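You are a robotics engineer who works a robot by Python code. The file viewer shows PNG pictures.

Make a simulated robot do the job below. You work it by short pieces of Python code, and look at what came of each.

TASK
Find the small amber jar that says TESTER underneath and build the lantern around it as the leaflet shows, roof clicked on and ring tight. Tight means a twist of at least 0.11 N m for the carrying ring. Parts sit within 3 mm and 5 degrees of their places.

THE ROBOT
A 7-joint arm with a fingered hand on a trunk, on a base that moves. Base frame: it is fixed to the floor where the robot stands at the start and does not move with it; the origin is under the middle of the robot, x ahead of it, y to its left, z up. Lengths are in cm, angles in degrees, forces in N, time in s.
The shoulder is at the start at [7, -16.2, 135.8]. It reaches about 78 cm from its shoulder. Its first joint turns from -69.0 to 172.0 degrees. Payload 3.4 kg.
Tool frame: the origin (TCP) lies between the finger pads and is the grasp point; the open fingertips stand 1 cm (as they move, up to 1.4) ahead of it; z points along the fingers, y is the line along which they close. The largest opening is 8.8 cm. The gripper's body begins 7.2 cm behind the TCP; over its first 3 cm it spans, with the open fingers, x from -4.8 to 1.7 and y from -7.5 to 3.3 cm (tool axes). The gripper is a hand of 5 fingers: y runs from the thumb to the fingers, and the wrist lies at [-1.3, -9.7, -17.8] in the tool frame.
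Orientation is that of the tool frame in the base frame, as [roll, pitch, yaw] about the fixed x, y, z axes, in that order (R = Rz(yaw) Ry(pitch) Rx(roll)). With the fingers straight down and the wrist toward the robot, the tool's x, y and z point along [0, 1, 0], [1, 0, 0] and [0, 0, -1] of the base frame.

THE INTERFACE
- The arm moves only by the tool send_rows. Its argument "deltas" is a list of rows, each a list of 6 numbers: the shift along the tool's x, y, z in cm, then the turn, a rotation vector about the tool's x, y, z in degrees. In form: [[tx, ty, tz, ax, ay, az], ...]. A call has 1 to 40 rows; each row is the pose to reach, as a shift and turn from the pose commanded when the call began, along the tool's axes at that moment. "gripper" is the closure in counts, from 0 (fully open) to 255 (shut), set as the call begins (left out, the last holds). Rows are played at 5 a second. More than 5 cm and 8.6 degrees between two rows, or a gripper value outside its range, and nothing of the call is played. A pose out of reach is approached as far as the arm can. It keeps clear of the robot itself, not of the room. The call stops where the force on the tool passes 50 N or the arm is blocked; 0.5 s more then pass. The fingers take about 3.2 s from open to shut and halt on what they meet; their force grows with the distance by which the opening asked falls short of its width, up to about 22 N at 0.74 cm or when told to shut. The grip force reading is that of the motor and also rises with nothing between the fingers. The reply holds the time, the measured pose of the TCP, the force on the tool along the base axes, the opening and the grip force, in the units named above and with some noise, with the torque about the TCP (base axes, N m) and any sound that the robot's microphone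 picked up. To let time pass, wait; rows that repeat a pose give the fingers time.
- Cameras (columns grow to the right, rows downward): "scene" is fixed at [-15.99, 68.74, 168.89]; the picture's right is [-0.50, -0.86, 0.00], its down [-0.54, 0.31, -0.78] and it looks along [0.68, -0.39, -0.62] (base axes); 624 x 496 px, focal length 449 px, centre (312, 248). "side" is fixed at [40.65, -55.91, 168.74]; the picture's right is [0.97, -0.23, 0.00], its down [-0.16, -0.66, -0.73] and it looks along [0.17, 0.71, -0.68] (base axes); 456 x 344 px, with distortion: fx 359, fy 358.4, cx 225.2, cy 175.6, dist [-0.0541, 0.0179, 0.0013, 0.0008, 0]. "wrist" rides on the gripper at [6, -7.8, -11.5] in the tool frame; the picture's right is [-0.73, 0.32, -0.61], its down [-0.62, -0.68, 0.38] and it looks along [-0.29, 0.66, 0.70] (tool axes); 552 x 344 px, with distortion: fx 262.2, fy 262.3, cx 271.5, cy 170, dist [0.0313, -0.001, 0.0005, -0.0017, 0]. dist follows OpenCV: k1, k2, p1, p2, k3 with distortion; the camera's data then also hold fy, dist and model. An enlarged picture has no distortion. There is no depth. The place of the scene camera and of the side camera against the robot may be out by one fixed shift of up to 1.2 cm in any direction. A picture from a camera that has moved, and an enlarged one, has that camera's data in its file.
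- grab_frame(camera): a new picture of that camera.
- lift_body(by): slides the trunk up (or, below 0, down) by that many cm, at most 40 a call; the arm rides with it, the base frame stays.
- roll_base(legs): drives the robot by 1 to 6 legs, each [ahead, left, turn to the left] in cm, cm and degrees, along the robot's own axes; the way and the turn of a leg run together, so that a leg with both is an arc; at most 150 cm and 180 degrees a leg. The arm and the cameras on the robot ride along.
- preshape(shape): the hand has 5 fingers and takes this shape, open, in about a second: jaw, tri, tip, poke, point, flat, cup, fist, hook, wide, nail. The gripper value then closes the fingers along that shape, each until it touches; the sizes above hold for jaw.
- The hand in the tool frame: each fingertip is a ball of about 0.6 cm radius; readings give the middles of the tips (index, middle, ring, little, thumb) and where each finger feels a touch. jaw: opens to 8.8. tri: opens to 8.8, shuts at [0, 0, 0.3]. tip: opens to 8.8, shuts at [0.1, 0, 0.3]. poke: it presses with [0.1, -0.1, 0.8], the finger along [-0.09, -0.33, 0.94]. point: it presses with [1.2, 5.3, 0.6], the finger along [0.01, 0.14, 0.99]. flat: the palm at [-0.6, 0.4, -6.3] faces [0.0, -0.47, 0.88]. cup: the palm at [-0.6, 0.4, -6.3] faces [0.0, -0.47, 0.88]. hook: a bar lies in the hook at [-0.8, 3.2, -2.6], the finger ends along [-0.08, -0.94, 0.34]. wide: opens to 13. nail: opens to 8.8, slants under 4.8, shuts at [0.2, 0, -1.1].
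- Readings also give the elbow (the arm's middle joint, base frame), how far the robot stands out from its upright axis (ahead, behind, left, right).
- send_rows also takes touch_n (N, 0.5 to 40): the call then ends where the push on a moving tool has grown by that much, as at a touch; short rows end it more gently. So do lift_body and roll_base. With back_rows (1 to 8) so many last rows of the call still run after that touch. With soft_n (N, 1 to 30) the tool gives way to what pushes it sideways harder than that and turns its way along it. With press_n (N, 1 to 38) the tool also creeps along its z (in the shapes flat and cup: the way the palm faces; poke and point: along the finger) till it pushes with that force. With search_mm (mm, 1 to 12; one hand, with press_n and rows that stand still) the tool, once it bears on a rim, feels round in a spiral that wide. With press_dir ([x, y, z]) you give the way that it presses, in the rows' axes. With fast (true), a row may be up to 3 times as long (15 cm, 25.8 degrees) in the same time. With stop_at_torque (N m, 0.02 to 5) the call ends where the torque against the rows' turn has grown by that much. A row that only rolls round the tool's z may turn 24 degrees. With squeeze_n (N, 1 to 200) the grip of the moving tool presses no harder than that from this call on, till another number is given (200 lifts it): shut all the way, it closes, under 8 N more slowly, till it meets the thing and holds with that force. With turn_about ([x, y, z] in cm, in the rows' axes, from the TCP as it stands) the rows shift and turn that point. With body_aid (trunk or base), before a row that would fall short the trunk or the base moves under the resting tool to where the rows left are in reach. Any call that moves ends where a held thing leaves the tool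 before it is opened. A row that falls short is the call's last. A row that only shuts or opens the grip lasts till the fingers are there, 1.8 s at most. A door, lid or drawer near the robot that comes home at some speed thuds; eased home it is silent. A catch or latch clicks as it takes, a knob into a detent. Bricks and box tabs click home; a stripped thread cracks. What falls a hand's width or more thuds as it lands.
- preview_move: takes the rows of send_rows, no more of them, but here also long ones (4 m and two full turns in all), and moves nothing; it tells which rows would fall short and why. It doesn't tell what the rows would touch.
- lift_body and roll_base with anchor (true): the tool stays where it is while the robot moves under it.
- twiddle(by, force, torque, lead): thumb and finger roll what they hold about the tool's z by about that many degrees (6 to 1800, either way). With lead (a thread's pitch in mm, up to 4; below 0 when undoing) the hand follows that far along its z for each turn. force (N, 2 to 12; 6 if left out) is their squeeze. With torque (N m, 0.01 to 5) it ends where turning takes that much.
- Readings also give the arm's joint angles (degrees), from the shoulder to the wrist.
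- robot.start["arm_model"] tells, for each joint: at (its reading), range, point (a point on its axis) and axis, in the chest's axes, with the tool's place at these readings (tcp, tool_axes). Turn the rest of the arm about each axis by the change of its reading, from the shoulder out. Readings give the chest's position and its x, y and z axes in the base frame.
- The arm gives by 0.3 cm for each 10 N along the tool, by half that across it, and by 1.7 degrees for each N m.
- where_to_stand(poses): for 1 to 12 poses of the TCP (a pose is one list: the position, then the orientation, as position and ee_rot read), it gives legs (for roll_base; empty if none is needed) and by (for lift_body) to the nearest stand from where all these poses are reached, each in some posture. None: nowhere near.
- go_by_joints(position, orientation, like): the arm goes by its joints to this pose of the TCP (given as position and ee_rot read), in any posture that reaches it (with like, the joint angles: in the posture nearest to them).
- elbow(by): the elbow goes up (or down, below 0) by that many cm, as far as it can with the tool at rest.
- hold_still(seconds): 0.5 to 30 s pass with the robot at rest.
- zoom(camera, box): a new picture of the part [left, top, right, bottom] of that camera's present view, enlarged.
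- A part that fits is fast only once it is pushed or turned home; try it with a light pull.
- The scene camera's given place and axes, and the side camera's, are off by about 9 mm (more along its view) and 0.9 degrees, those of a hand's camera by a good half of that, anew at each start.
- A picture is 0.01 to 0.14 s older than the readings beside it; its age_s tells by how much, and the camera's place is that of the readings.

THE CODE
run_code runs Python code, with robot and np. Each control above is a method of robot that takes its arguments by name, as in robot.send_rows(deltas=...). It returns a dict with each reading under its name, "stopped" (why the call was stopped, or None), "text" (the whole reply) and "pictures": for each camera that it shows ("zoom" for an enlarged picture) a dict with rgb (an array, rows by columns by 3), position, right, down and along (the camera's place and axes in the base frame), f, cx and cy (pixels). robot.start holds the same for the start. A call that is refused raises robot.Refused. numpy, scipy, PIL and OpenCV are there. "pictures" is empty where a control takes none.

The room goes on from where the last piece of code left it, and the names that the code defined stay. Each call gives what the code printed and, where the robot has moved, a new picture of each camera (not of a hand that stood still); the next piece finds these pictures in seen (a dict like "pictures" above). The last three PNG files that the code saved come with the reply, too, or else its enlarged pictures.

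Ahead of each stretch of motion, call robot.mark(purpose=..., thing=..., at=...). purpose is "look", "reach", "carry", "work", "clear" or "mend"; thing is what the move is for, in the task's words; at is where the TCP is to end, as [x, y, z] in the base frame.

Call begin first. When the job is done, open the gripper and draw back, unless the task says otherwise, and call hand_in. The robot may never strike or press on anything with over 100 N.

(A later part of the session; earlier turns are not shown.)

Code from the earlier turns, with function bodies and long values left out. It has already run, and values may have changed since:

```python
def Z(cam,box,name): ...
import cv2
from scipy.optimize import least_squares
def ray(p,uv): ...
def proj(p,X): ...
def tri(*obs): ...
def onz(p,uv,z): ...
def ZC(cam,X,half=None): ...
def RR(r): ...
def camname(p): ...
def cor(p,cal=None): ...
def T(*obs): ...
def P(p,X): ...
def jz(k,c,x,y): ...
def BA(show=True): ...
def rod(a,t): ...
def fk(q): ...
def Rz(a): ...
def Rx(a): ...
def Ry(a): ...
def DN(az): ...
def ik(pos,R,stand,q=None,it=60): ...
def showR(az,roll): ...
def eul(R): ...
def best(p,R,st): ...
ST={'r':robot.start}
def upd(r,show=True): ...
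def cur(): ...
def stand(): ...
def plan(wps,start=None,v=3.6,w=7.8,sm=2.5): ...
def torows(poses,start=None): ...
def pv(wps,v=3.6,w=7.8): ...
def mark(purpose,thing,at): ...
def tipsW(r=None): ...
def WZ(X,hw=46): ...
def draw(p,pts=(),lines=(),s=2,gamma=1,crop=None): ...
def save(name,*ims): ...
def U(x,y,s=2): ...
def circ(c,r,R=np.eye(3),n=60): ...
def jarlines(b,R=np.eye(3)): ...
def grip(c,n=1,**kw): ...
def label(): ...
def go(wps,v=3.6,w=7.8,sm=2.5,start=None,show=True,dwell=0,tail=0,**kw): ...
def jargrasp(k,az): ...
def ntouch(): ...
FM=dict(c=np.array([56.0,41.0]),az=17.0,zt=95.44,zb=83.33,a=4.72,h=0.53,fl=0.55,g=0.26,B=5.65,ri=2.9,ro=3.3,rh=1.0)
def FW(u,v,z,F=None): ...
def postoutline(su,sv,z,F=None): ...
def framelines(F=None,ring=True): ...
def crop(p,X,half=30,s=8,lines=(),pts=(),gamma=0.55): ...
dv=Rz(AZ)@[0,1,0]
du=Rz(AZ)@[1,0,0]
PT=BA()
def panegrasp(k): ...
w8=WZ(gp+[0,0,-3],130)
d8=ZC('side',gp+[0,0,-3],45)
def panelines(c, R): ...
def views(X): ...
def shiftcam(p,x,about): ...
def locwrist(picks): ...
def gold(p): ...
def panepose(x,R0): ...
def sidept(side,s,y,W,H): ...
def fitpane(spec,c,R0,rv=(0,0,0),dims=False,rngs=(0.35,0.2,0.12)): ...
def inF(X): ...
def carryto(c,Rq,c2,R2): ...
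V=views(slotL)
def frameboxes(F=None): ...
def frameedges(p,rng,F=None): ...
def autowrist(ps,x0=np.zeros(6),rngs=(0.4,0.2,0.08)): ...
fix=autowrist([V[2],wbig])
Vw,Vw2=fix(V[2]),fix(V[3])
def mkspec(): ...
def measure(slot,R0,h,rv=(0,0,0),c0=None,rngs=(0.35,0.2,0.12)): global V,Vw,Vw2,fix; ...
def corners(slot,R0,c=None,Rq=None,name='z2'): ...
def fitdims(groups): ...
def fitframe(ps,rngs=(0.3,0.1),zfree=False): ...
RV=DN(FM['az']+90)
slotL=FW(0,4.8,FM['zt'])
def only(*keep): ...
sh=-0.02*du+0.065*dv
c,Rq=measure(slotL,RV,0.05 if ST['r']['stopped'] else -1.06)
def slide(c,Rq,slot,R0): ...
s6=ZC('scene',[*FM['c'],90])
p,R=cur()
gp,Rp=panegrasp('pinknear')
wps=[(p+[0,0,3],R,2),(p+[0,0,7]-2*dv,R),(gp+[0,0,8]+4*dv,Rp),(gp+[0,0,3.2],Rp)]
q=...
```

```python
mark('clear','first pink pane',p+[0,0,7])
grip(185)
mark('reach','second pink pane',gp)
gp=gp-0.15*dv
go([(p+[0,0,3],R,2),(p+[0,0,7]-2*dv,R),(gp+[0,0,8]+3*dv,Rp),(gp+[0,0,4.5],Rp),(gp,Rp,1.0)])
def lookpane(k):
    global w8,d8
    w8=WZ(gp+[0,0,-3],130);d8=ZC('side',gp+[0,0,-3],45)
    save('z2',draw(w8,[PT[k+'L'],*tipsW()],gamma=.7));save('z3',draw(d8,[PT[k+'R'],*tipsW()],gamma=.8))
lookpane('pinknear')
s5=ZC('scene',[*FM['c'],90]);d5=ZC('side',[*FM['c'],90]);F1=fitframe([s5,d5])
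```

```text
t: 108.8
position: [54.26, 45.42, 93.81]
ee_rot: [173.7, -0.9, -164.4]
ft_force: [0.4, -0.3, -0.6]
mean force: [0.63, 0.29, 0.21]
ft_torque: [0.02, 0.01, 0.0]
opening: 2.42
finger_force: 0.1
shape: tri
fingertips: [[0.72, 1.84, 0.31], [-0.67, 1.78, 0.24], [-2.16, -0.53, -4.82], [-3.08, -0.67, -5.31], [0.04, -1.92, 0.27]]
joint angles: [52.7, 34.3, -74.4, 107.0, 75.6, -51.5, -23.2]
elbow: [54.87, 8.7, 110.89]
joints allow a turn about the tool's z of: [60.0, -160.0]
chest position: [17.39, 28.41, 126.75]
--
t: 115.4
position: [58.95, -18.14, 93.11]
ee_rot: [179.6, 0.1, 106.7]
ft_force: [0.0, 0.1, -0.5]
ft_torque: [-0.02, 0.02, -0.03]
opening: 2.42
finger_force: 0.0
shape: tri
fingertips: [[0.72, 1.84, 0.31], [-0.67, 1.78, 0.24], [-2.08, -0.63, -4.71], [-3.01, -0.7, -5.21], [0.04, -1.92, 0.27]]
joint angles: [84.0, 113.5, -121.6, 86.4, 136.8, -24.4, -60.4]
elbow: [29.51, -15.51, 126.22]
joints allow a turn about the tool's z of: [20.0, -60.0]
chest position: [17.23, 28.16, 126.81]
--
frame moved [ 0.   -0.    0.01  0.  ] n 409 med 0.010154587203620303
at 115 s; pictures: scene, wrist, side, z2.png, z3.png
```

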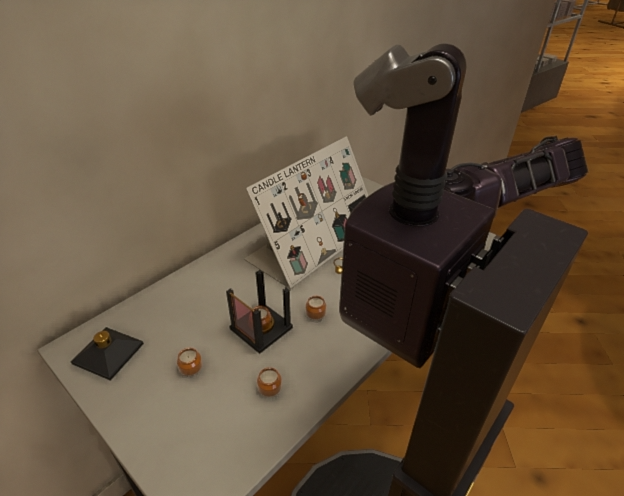

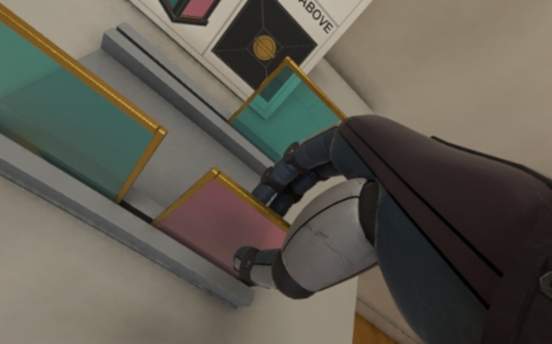

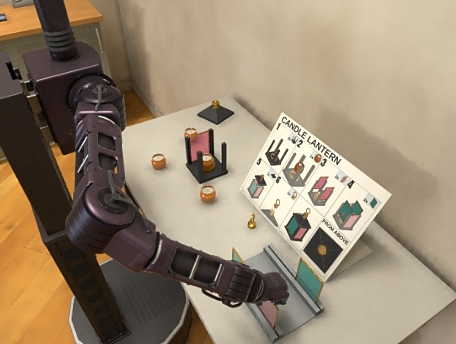

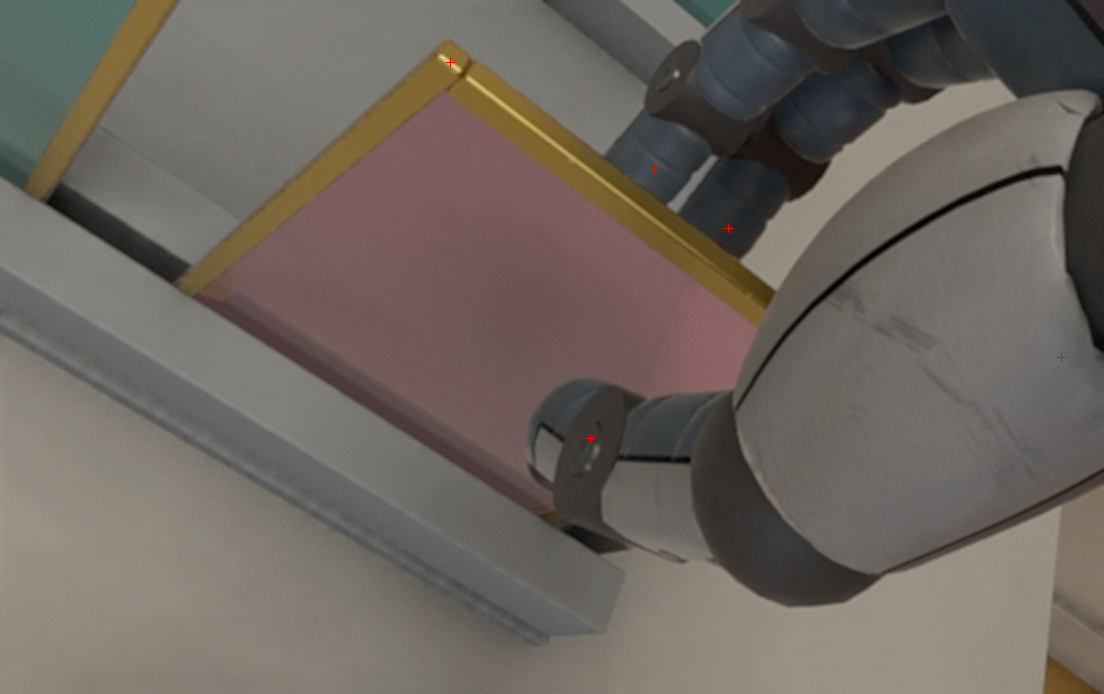

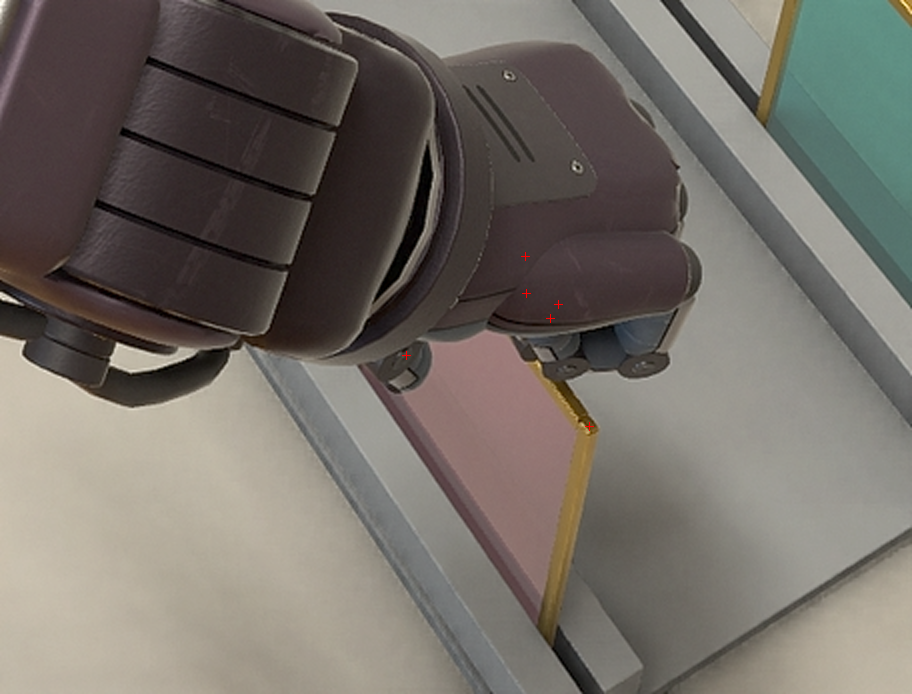

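```python
grip(255,squeeze_n=14);assert ntouch()==3
slotR=FW(0,-4.8,FM['zt']);Rt=RV@Rx(-3.3)
tp=slotR+[0,0,1.0]-Rt@[0,-0.6,10.5]
wps=[(gp+[0,0,4],Rp,1.5),(gp+[0,0,16],Rp),(tp+[0,0,2.5],Rt),(tp,Rt,1.2)]
pv(wps)
mark('carry','second pink pane',slotR+[0,0,-1.5])
go(wps,start=ST['cmd'])
c,Rq=measure(slotR,RV,1.0,rngs=(0.7,0.35,0.2,0.12));save('z2',draw(V[1],lines=panelines(c,Rq),gamma=.7))
```

```text
t: 117.3
position: [58.98, -18.06, 93.03]
ee_rot: [179.6, 0.0, 106.7]
ft_force: [0.1, 0.0, 0.7]
mean force: [0.09, -0.04, 0.24]
ft_torque: [0.02, -0.01, 0.03]
opening: 0.14
finger_force: 14.1
shape: tri
fingertips: [[0.74, 0.57, 0.26], [-0.79, 0.48, 0.38], [-2.05, -0.62, -5.09], [-2.96, -0.68, -5.55], [0.06, -0.66, 0.25]]
touch: [[0.72, 0.21, 0.38], [-0.94, 0.13, 0.34], -, -, [0.01, -0.2, 0.24]]
joint angles: [84.1, 113.4, -121.7, 86.4, 136.8, -24.4, -60.4]
elbow: [29.69, -15.6, 126.26]
joints allow a turn about the tool's z of: [20.0, -60.0]
chest position: [17.25, 28.16, 126.8]
--
26 rows: every row is in reach
fingertips at the last pose, as now bent (base frame): [[56.4, 36.6, 106.7], [57.9, 37.1, 106.7], [59.4, 36.1, 112.0], [60.3, 36.3, 112.5], [57.3, 35.8, 106.7]]
t: 123.6
position: [57.34, 36.26, 106.89]
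ee_rot: [176.5, 0.5, -163.5]
ft_force: [-0.1, -0.5, -0.7]
ft_torque: [0.0, 0.03, 0.01]
opening: 0.02
finger_force: 13.8
shape: tri
fingertips: [[0.82, 0.5, 0.29], [-0.79, 0.48, 0.38], [-2.12, -0.38, -5.47], [-3.19, -0.48, -5.99], [-0.06, -0.66, 0.2]]
touch: [[0.71, 0.15, 0.32], [-0.9, 0.13, 0.26], -, -, [-0.11, -0.26, 0.34]]
joint angles: [63.8, 50.3, -62.5, 119.6, 94.4, -66.3, -24.6]
elbow: [55.69, 1.33, 118.68]
joints allow a turn about the tool's z of: [190.0, -140.0]
chest position: [17.34, 28.23, 126.82]
--
wrist fix [ 0.02 -0.03 -0.    0.4   0.09  0.2 ] n 276 med 0.017137236496153504
n 69 med 0.008116776534466737 rot [-0.55 -0.36 -0.78] dims [ 8.38 11.88  0.34]
foot [ 0.18 -4.76  1.07]
at 124 s; pictures: scene, wrist, side, z1.png, z3.png, z2.png
```

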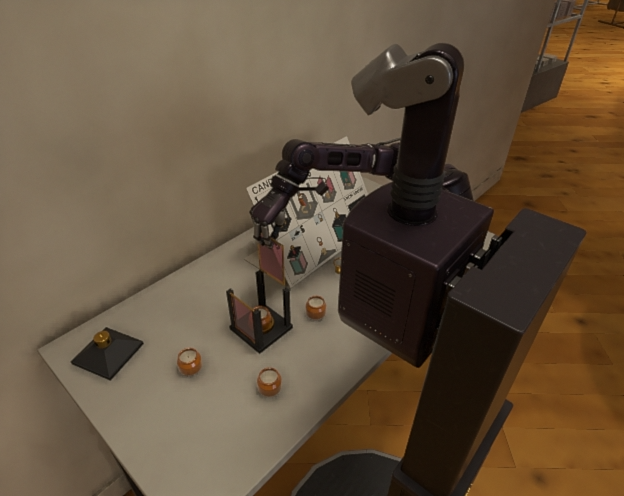

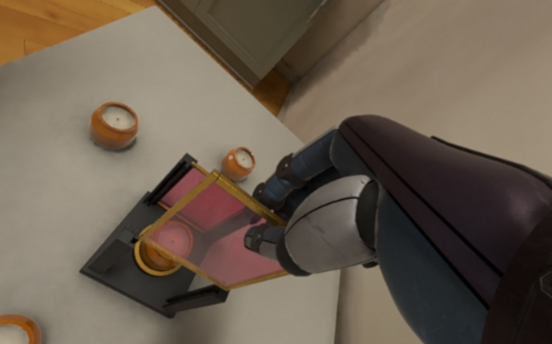

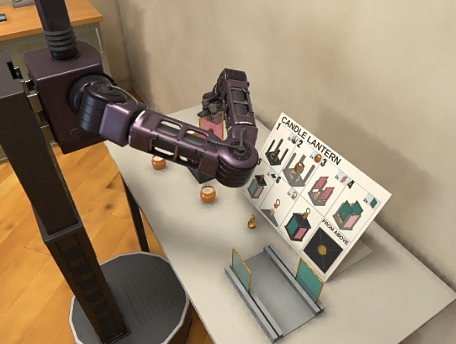

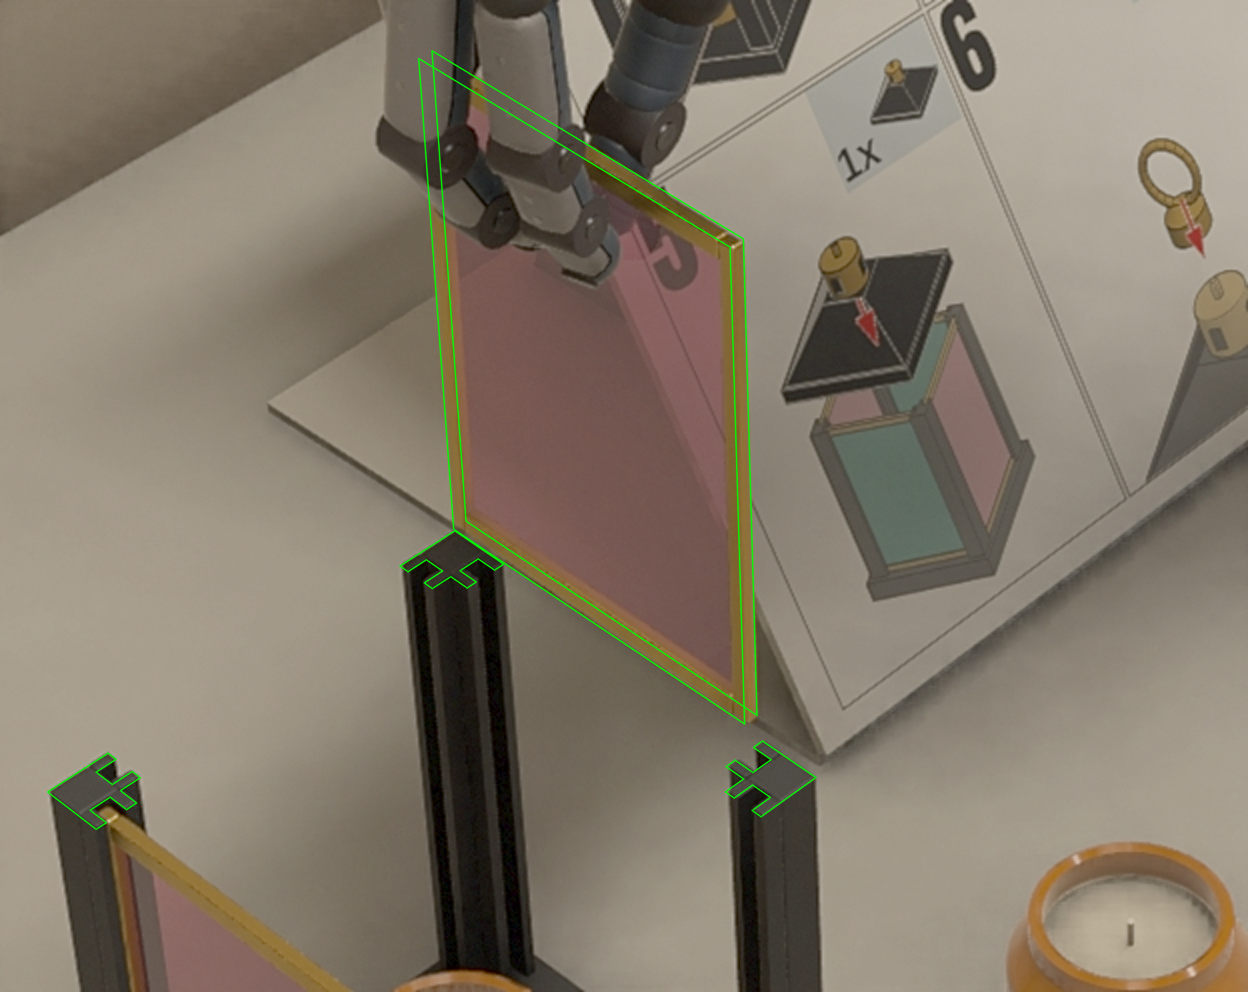

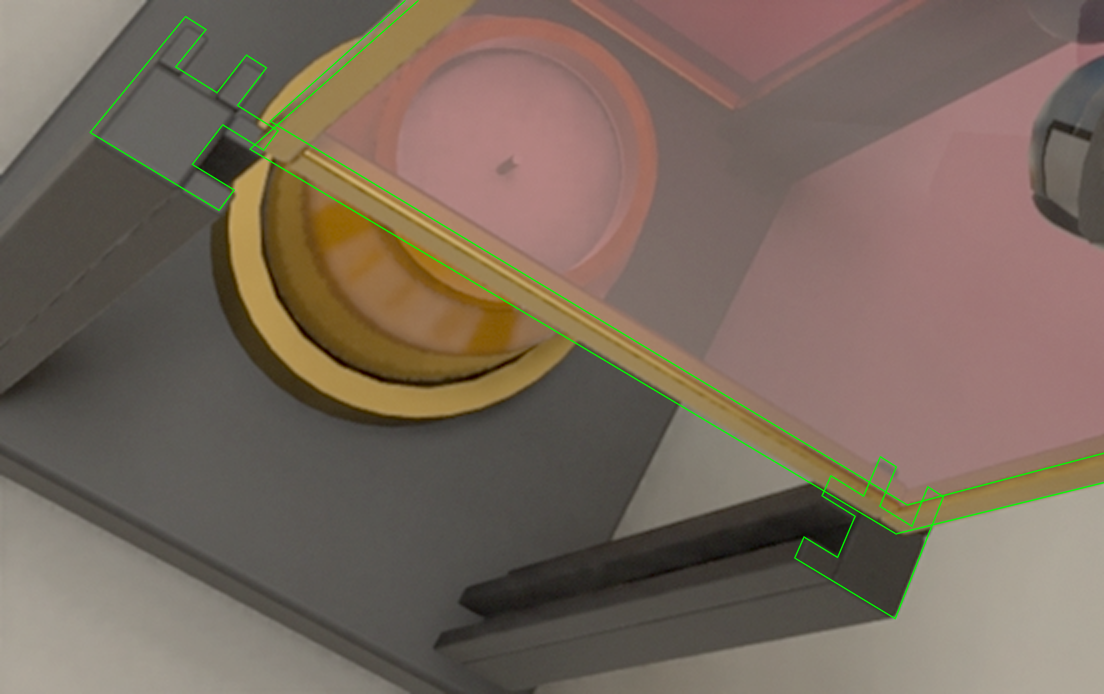

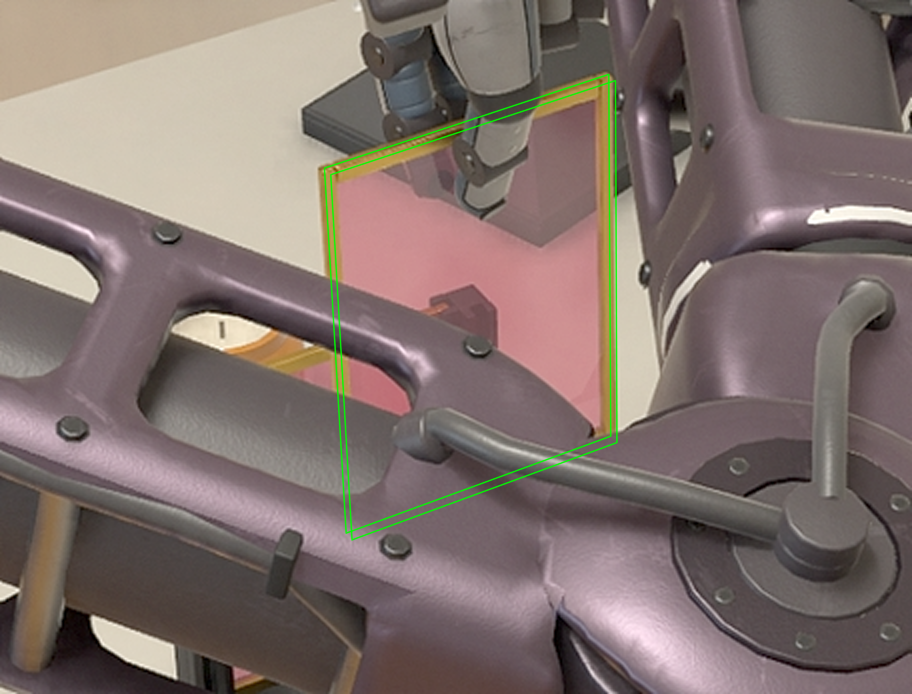

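```python
def mkspec(): return [(V[0],{'+':(.1,.95),'-':(.08,.6),'b':(.2,.9),'t':(.75,.95)}),(V[1],{'t':(.03,.22),'-':(.1,.97),'+':(.8,.98)}),(V[1],{'t':(.8,.97),'+':(.82,.96)}),(Vw,{'b':(.05,.5),'+':(.03,.3),'-':(.05,.4)}),(Vw2,{'+':(.3,.97),'-':(.2,.5)})]
c,Rq,x=fitpane(mkspec(),c-0.05*du,RV,(-.5,-.2,-.8),rngs=(0.25,0.15));print(inF(c))
go([carryto(c,Rq,slotR+[0,0,0.22],RV)],v=0.4,w=1.5,sm=1)
c,Rq=measure(slotR,RV,0.22);corners(slotR,RV,c,Rq);save('z1',draw(V[1],lines=panelines(c,Rq),gamma=.7));only('z1','z2')
```

```text
n 88 med 0.018139607391152432 rot [-0.5  -0.35 -0.69] dims [ 8.38 11.88  0.34]
[ 0.16 -4.76  1.09]
t: 124.8
position: [57.37, 36.41, 106.04]
ee_rot: [177.3, 0.0, -164.0]
ft_force: [0.1, 0.5, -0.6]
ft_torque: [-0.03, -0.02, 0.01]
opening: 0.11
finger_force: 13.9
shape: tri
fingertips: [[0.6, 0.52, 0.27], [-0.89, 0.38, 0.32], [-2.12, -0.38, -5.47], [-3.19, -0.48, -5.99], [-0.06, -0.66, 0.2]]
touch: [[0.56, 0.09, 0.2], [-0.88, 0.05, 0.29], -, -, [-0.08, -0.2, 0.19]]
joint angles: [63.3, 49.7, -63.3, 119.3, 93.0, -66.4, -23.7]
elbow: [55.91, 1.74, 118.27]
joints allow a turn about the tool's z of: [190.0, -150.0]
chest position: [17.34, 28.24, 126.82]
--
wrist fix [-0.05 -0.05 -0.15  0.48 -0.08  0.13] n 226 med 0.012476882769113896
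n 87 med 0.0169182116951162 rot [ 0.75 -1.46  2.23] dims [ 8.38 11.88  0.34]
foot [ 0.26 -4.82  0.35]
at 125 s; pictures: scene, wrist, side, z2.png, z1.png
```

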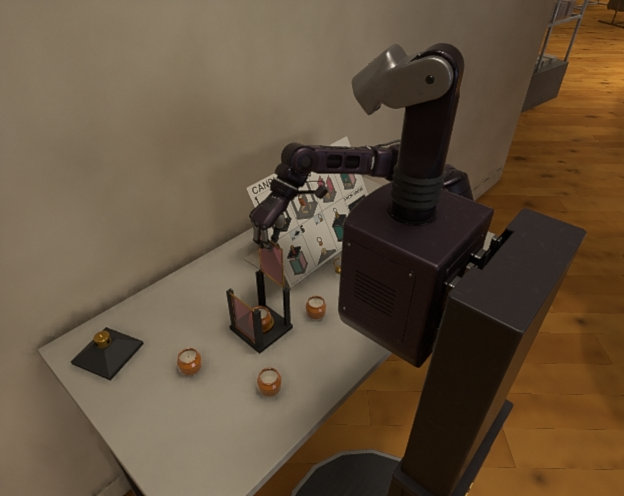

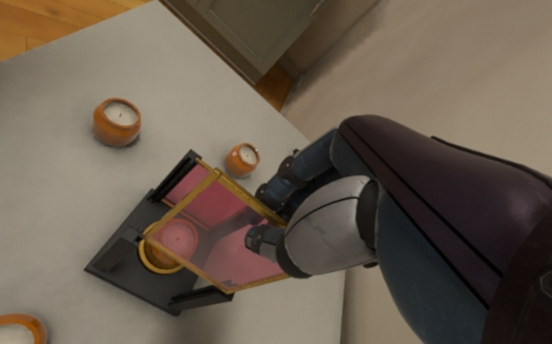

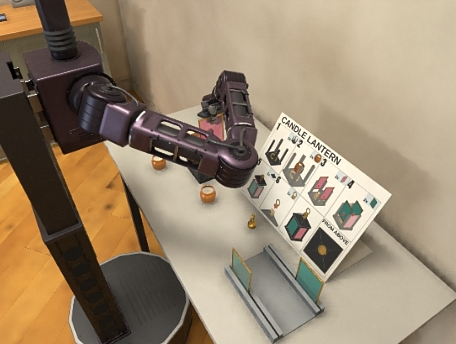

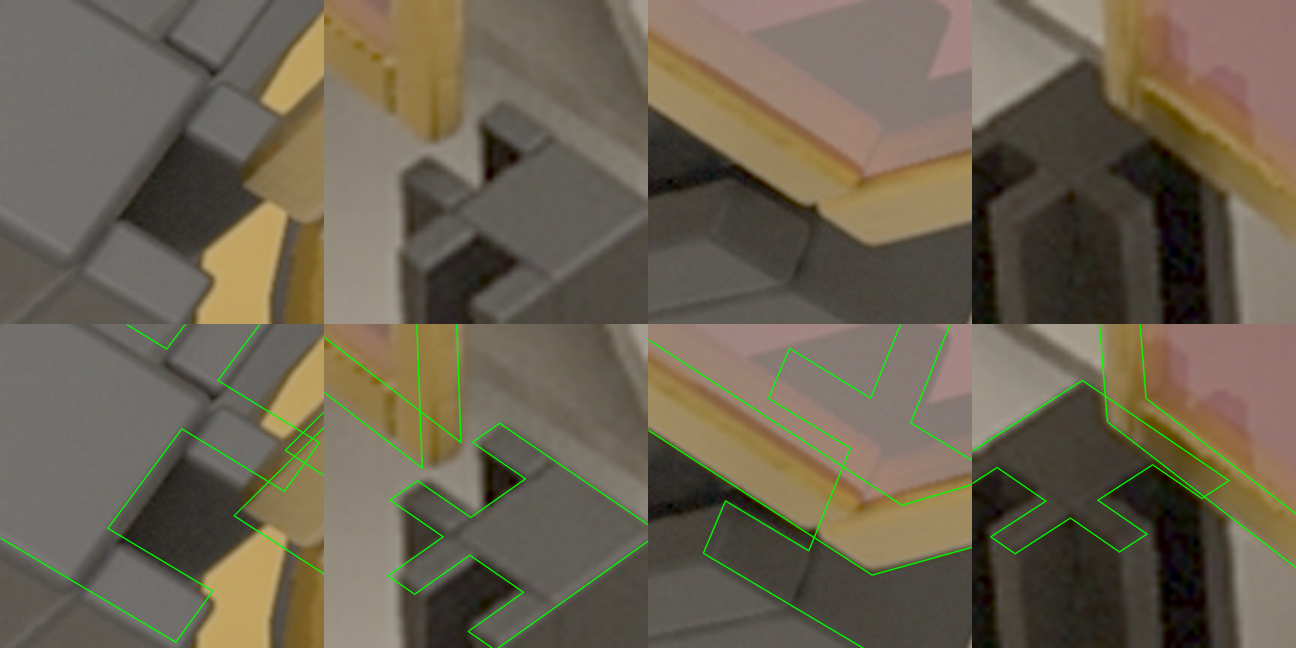

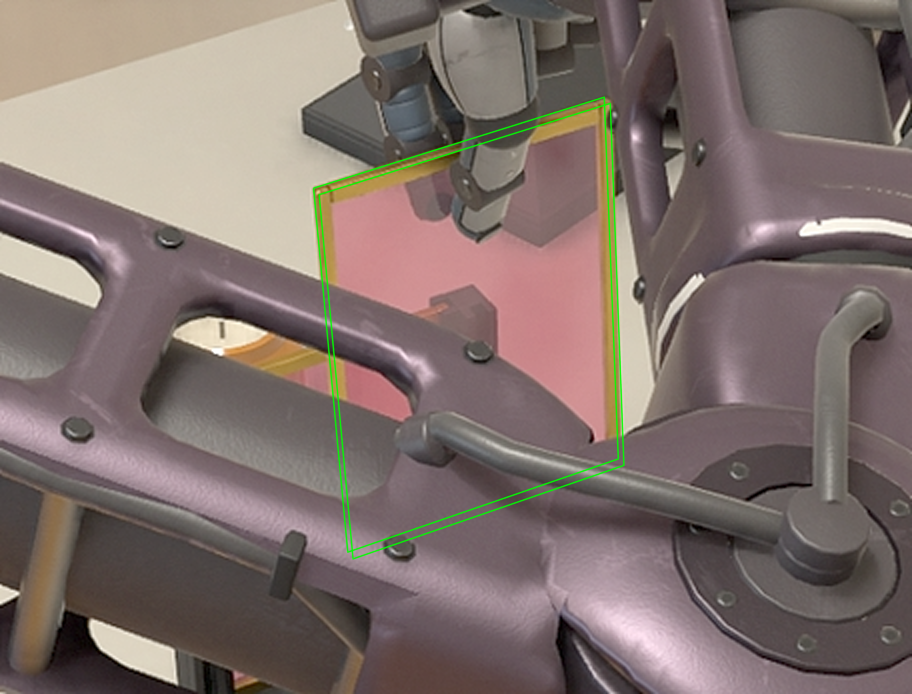

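```python
TPL=[]
def addtpl(X,Xc,xy):
    # X: model point, Xc: centre of the crop it was picked in, xy: pixel in that 3x crop
    w=fix(WZ(Xc,46));q=crop(w,Xc,55,3)[1];u,v=U(*xy,3)
    g=cv2.getRectSubPix(q['rgb'].astype(np.float32).mean(2),(25,25),(u,v));TPL.append((X,g))
def tplpicks(fx):
    out=[]
    for X,g in TPL:
        w=WZ(X,46);u,v=P(fx(w),X);I=cv2.getRectSubPix(w['rgb'].astype(np.float32).mean(2),(55,55),(float(u),float(v)))
        up=lambda a:cv2.resize(cv2.GaussianBlur(a,(0,0),0.6),None,fx=4,fy=4,interpolation=cv2.INTER_CUBIC)
        m=cv2.matchTemplate(up(I),up(g),cv2.TM_CCOEFF_NORMED);j,i=np.unravel_index(m.argmax(),m.shape)
        print(' tpl',round(float(m.max()),2),i/4-15,j/4-15)
        if m.max()>0.75: out.append((w,np.array([u+i/4-15,v+j/4-15]),X))
    return out
def autowrist(ps,x0=np.zeros(6),rngs=(0.4,0.2,0.1)):
    ab=cur()[0];x=np.array(x0,float);pk=[]
    for it,rng in enumerate(rngs):
        Ms=[frameedges(shiftcam(p,x,ab),rng) for p in ps]
        if it==1: pk=tplpicks(lambda p:shiftcam(p,x,ab))
        def f(z):
            return np.concatenate([((P(shiftcam(p,z,ab),M[0])-M[2])*M[1]).sum(1)/M[3]/np.where(M[0][:,2]<FM['zb'],0.1,0.02) for p,M in zip(ps,Ms) if M]+[z[:3]/0.15,z[3:]/0.2]+[np.tile((P(shiftcam(w,z,ab),X)-uv)/1.5,12) for w,uv,X in pk])
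        s=least_squares(f,x,loss='cauchy',f_scale=max(1,rng/0.04));x=s.x
    print('wrist fix',x,'n',len(s.fun),'med',np.median(np.abs(s.fun))*0.02,[P(shiftcam(w,x,ab),X)-uv for w,uv,X in pk]);return lambda p:shiftcam(p,x,ab)
addtpl(FW(-4.3,-4.3,FM['zt']-0.02),slotR+4.2*RV[:,0],(211,78))
c,Rq=measure(slotR,RV,0.22,(0.75,-1.46,2.23),c0=c);corners(slotR,RV,c,Rq);only('z3','z2')
```

```text
tpl 0.99 -0.5 11.25
wrist fix [-0.08  0.01 -0.03  0.16 -0.03 -0.13] n 267 med 0.012593569033815682 [array([-0.01, -0.8 ])]
n 87 med 0.01041093379933567 rot [ 0.51 -1.33  2.32] dims [ 8.38 11.88  0.34]
foot [ 0.23 -4.79  0.37]
at 125 s; pictures: z3.png, z2.png
```

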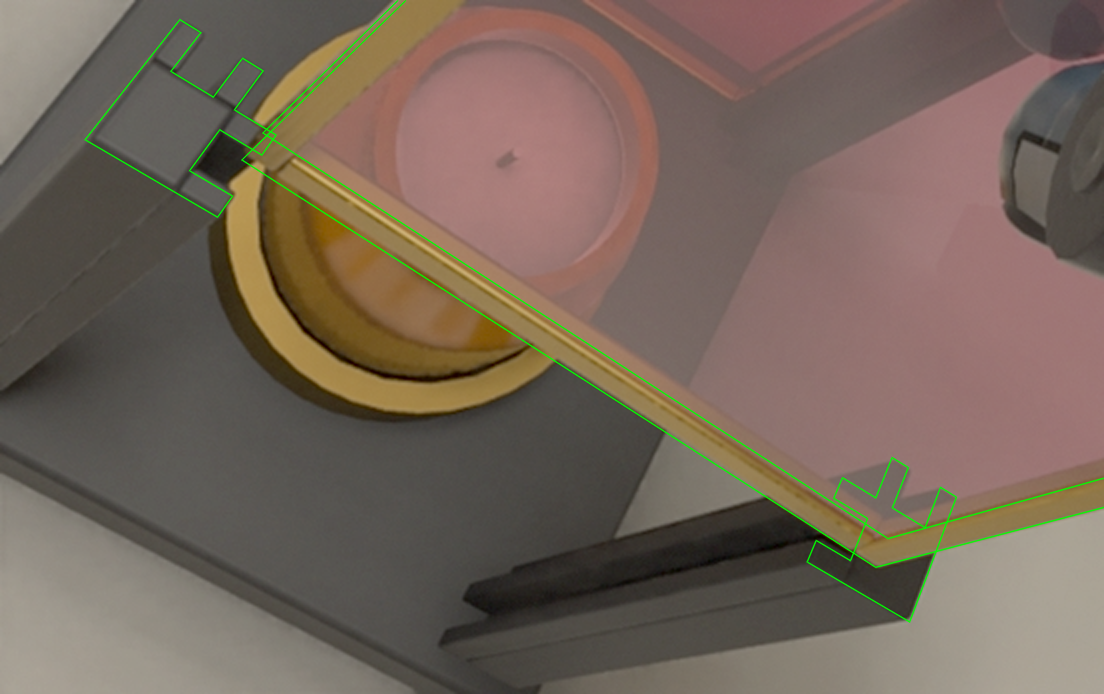

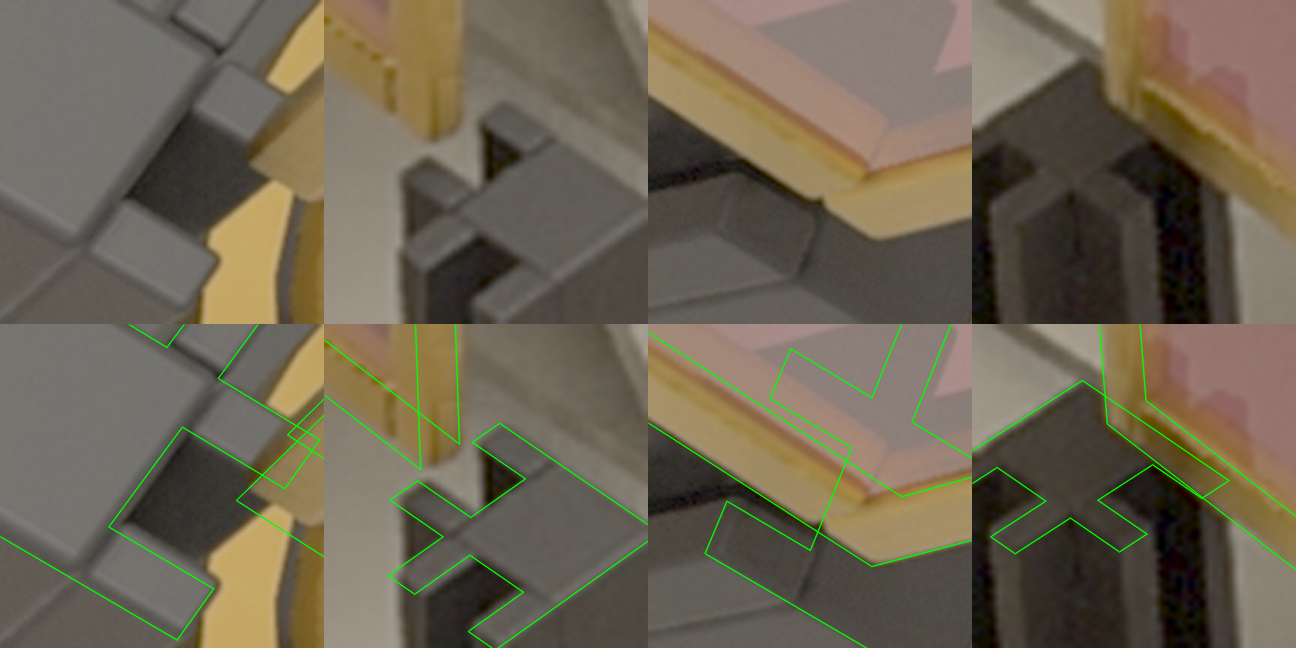

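```python
go([carryto(c,Rq,slotR+[0,0,0.22],RV)],v=0.2,w=0.9,sm=1.5)
c,Rq=measure(slotR,RV,0.22);corners(slotR,RV,c,Rq);only('z2')
```

```text
t: 126.0
position: [57.38, 36.44, 105.94]
ee_rot: [176.9, -1.1, -161.9]
ft_force: [0.8, 0.5, -0.4]
ft_torque: [-0.04, -0.02, 0.0]
opening: 0.01
finger_force: 13.9
shape: tri
fingertips: [[0.53, 0.46, 0.19], [-0.48, 0.52, 0.38], [-2.12, -0.38, -5.47], [-3.19, -0.48, -5.99], [-0.06, -0.66, 0.2]]
touch: [[0.62, -0.04, 0.2], [-0.65, 0.07, 0.29], -, -, [-0.1, -0.2, 0.16]]
joint angles: [62.9, 49.3, -63.1, 117.3, 95.8, -67.1, -27.3]
elbow: [56.01, 2.0, 117.95]
joints allow a turn about the tool's z of: [200.0, -140.0]
chest position: [17.34, 28.23, 126.82]
--
 tpl 0.35 -14.25 -15.0
wrist fix [0.07 0.04 0.04 0.33 0.02 0.09] n 296 med 0.008604688659965117 []
n 82 med 0.012105366885922893 rot [-0.23  2.39 -5.81] dims [ 8.38 11.88  0.34]
foot [-0.44 -4.76  0.14]
at 126 s; pictures: scene, wrist, side, z2.png
```

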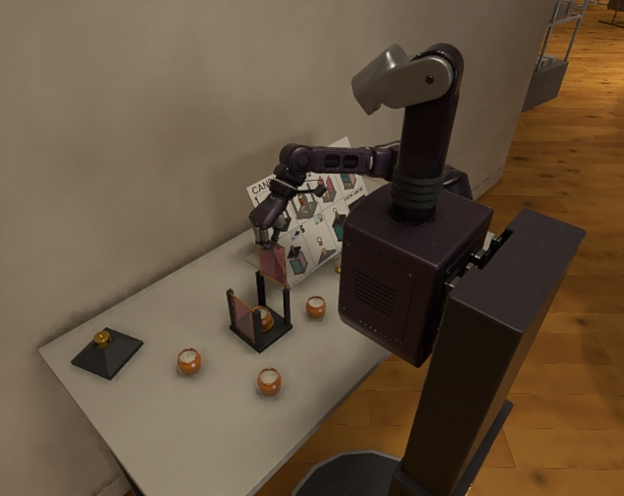

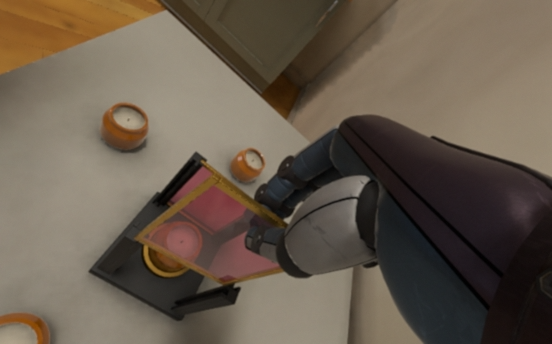

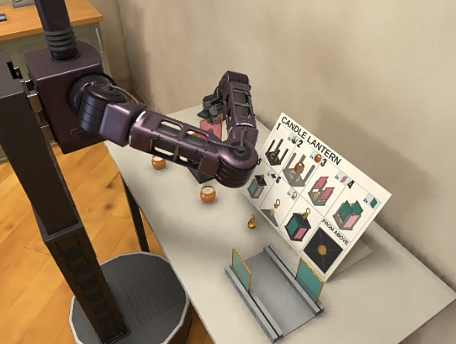

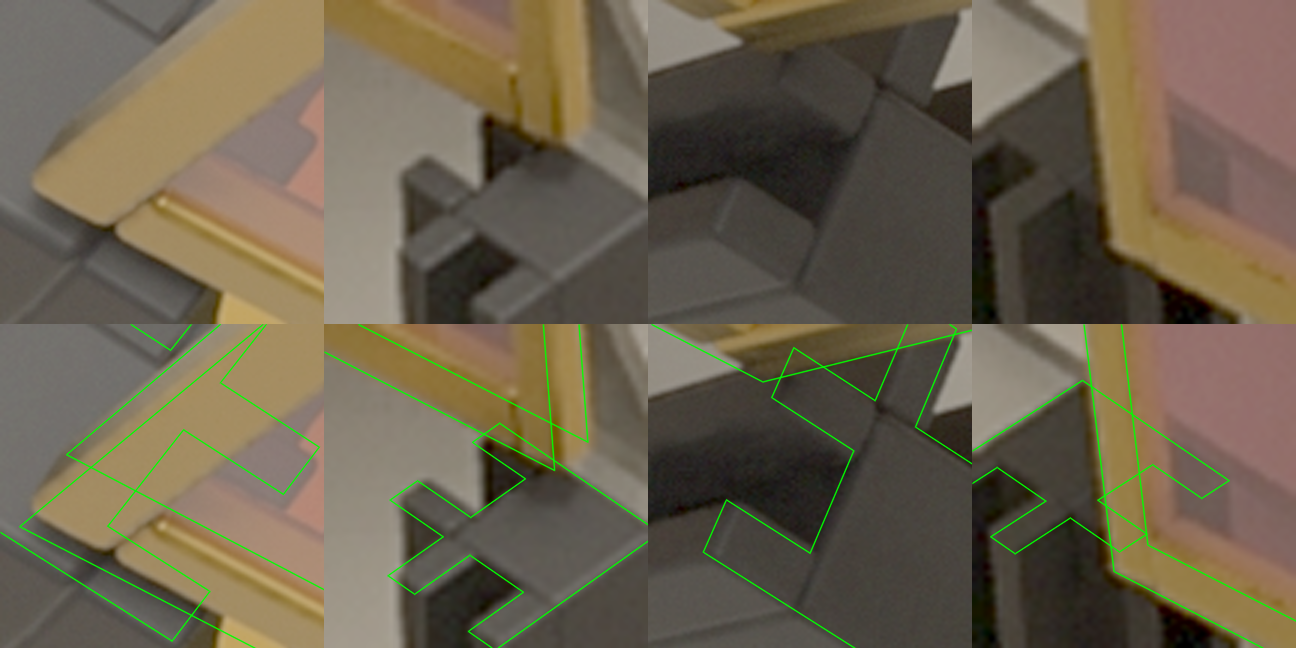

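```python
p,R=cur();mark('mend','second pink pane',p+[0,0,0.5])
ims=[]
def snap():
    w=robot.zoom(camera='wrist',box=[110,150,350,310])['pictures']['zoom'];ims.append((255*(w['rgb']/255.)**.7).astype(np.uint8))
snap()
go([(p+[0,0,0.5],R)],v=0.3,sm=1,squeeze_n=7);snap()
upd(robot.hold_still(seconds=0.7));snap()
save('z1',*ims)
```

```text
t: 127.1
position: [57.27, 36.25, 106.43]
ee_rot: [176.9, -1.1, -161.9]
ft_force: [0.0, 0.0, 0.4]
ft_torque: [-0.02, 0.0, 0.0]
opening: 0.01
finger_force: 7.3
shape: tri
fingertips: [[0.68, 0.5, 0.32], [-0.7, 0.55, 0.41], [-2.12, -0.38, -5.47], [-3.19, -0.48, -5.99], [-0.11, -0.72, 0.17]]
touch: [[0.66, 0.06, 0.16], [-0.67, 0.07, 0.27], -, -, [-0.06, -0.2, 0.27]]
joint angles: [63.6, 49.3, -62.7, 117.5, 96.3, -67.6, -26.8]
elbow: [55.91, 2.0, 118.07]
joints allow a turn about the tool's z of: [200.0, -140.0]
chest position: [17.35, 28.24, 126.82]
--
t: 127.8
position: [57.28, 36.24, 106.42]
ee_rot: [176.9, -1.1, -161.9]
ft_force: [0.6, -0.3, -1.2]
mean force: [-0.21, -0.2, -0.67]
ft_torque: [0.02, 0.0, 0.02]
opening: 0.17
finger_force: 6.6
shape: tri
fingertips: [[0.68, 0.5, 0.32], [-0.8, 0.52, 0.24], [-2.12, -0.38, -5.47], [-3.19, -0.48, -5.99], [-0.11, -0.72, 0.17]]
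touch: [[0.71, 0.16, 0.26], [-0.73, 0.14, 0.28], -, -, [-0.15, -0.21, 0.22]]
joint angles: [63.6, 49.3, -62.7, 117.5, 96.3, -67.6, -26.9]
elbow: [55.91, 2.0, 118.07]
chest position: [17.35, 28.24, 126.82]
--
at 128 s; pictures: scene, wrist, side, z1.png
```

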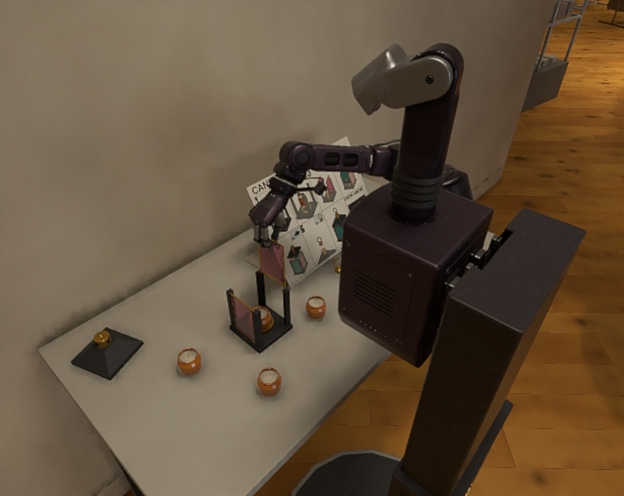

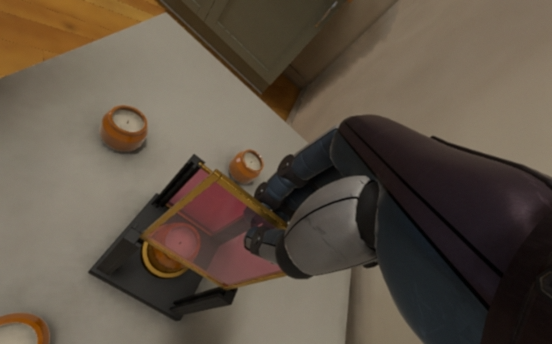

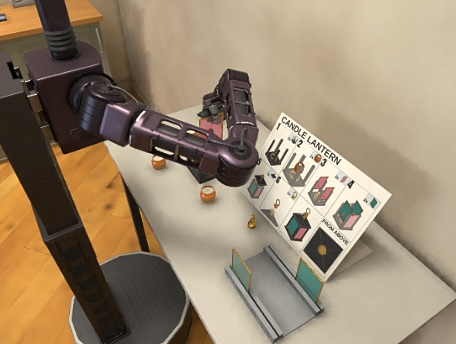

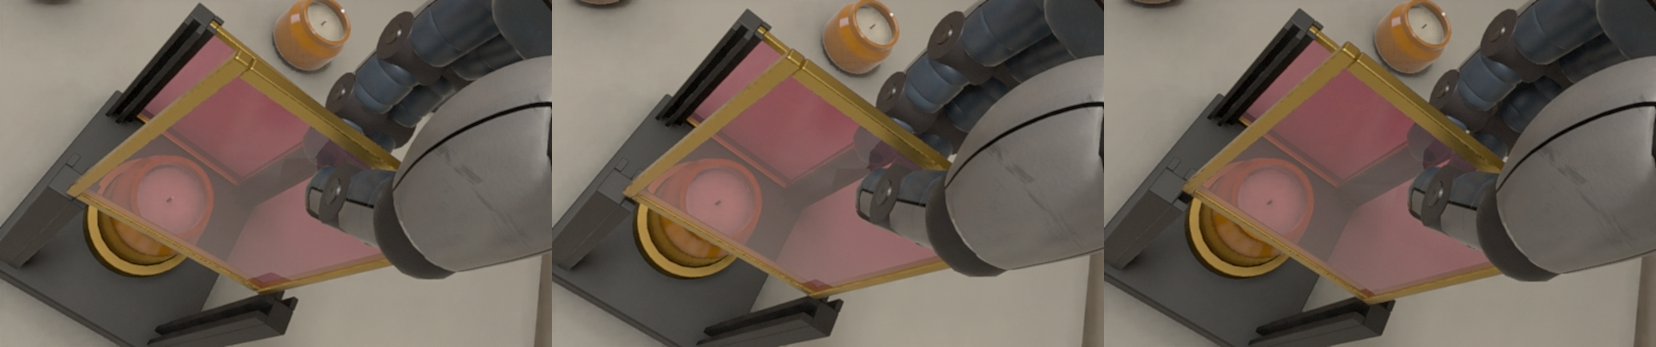

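```python
c,Rq=measure(slotR,RV,0.7,(0,1,-2),c0=slotR+[0,0,0.7]-0.2*du,rngs=(0.5,0.25,0.12))
upd(robot.hold_still(seconds=1.5),False);snap()
c,Rq=measure(slotR,RV,0.7,(0,1,-2),c0=c,rngs=(0.5,0.25,0.12))
upd(robot.hold_still(seconds=0.6));snap()
c,Rq=measure(slotR,RV,0.7,(0,1,-2),c0=c,rngs=(0.5,0.25,0.12))
save('z1',*ims[-3:])
```

```text
tpl 0.64 -7.5 -1.0
wrist fix [ 0.01 -0.16  0.17  0.14  0.07 -0.02] n 300 med 0.008828666371664807 []
n 84 med 0.011633284219617871 rot [-0.28  1.3  -1.72] dims [ 8.38 11.88  0.34]
foot [-0.2  -4.73  0.68]
 tpl 0.63 -7.75 -0.75
wrist fix [ 0.01 -0.15  0.17  0.1   0.07 -0.02] n 299 med 0.008936236729870014 []
n 83 med 0.014344524622753627 rot [-0.28  1.29 -1.75] dims [ 8.38 11.88  0.34]
foot [-0.2  -4.73  0.68]
t: 129.9
position: [57.28, 36.25, 106.42]
ee_rot: [176.9, -1.1, -161.9]
ft_force: [0.3, 0.5, -0.9]
mean force: [-0.2, -0.12, -0.66]
ft_torque: [-0.01, 0.01, 0.0]
opening: 0.17
finger_force: 7.0
shape: tri
fingertips: [[0.68, 0.5, 0.32], [-0.8, 0.52, 0.24], [-2.12, -0.38, -5.47], [-3.19, -0.48, -5.99], [-0.11, -0.72, 0.17]]
touch: [[0.71, 0.09, 0.2], [-0.8, 0.11, 0.27], -, -, [-0.05, -0.25, 0.18]]
joint angles: [63.6, 49.3, -62.7, 117.5, 96.3, -67.6, -26.9]
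elbow: [55.91, 2.0, 118.07]
chest position: [17.35, 28.24, 126.82]
--
 tpl 0.63 -7.75 -0.75
wrist fix [ 0.02 -0.15  0.17  0.12  0.09 -0.01] n 305 med 0.00983882315487211 []
n 83 med 0.011733842469552882 rot [-0.31  1.28 -1.68] dims [ 8.38 11.88  0.34]
foot [-0.2  -4.72  0.68]
at 130 s; pictures: scene, wrist, side, z3.png, z1.png
```

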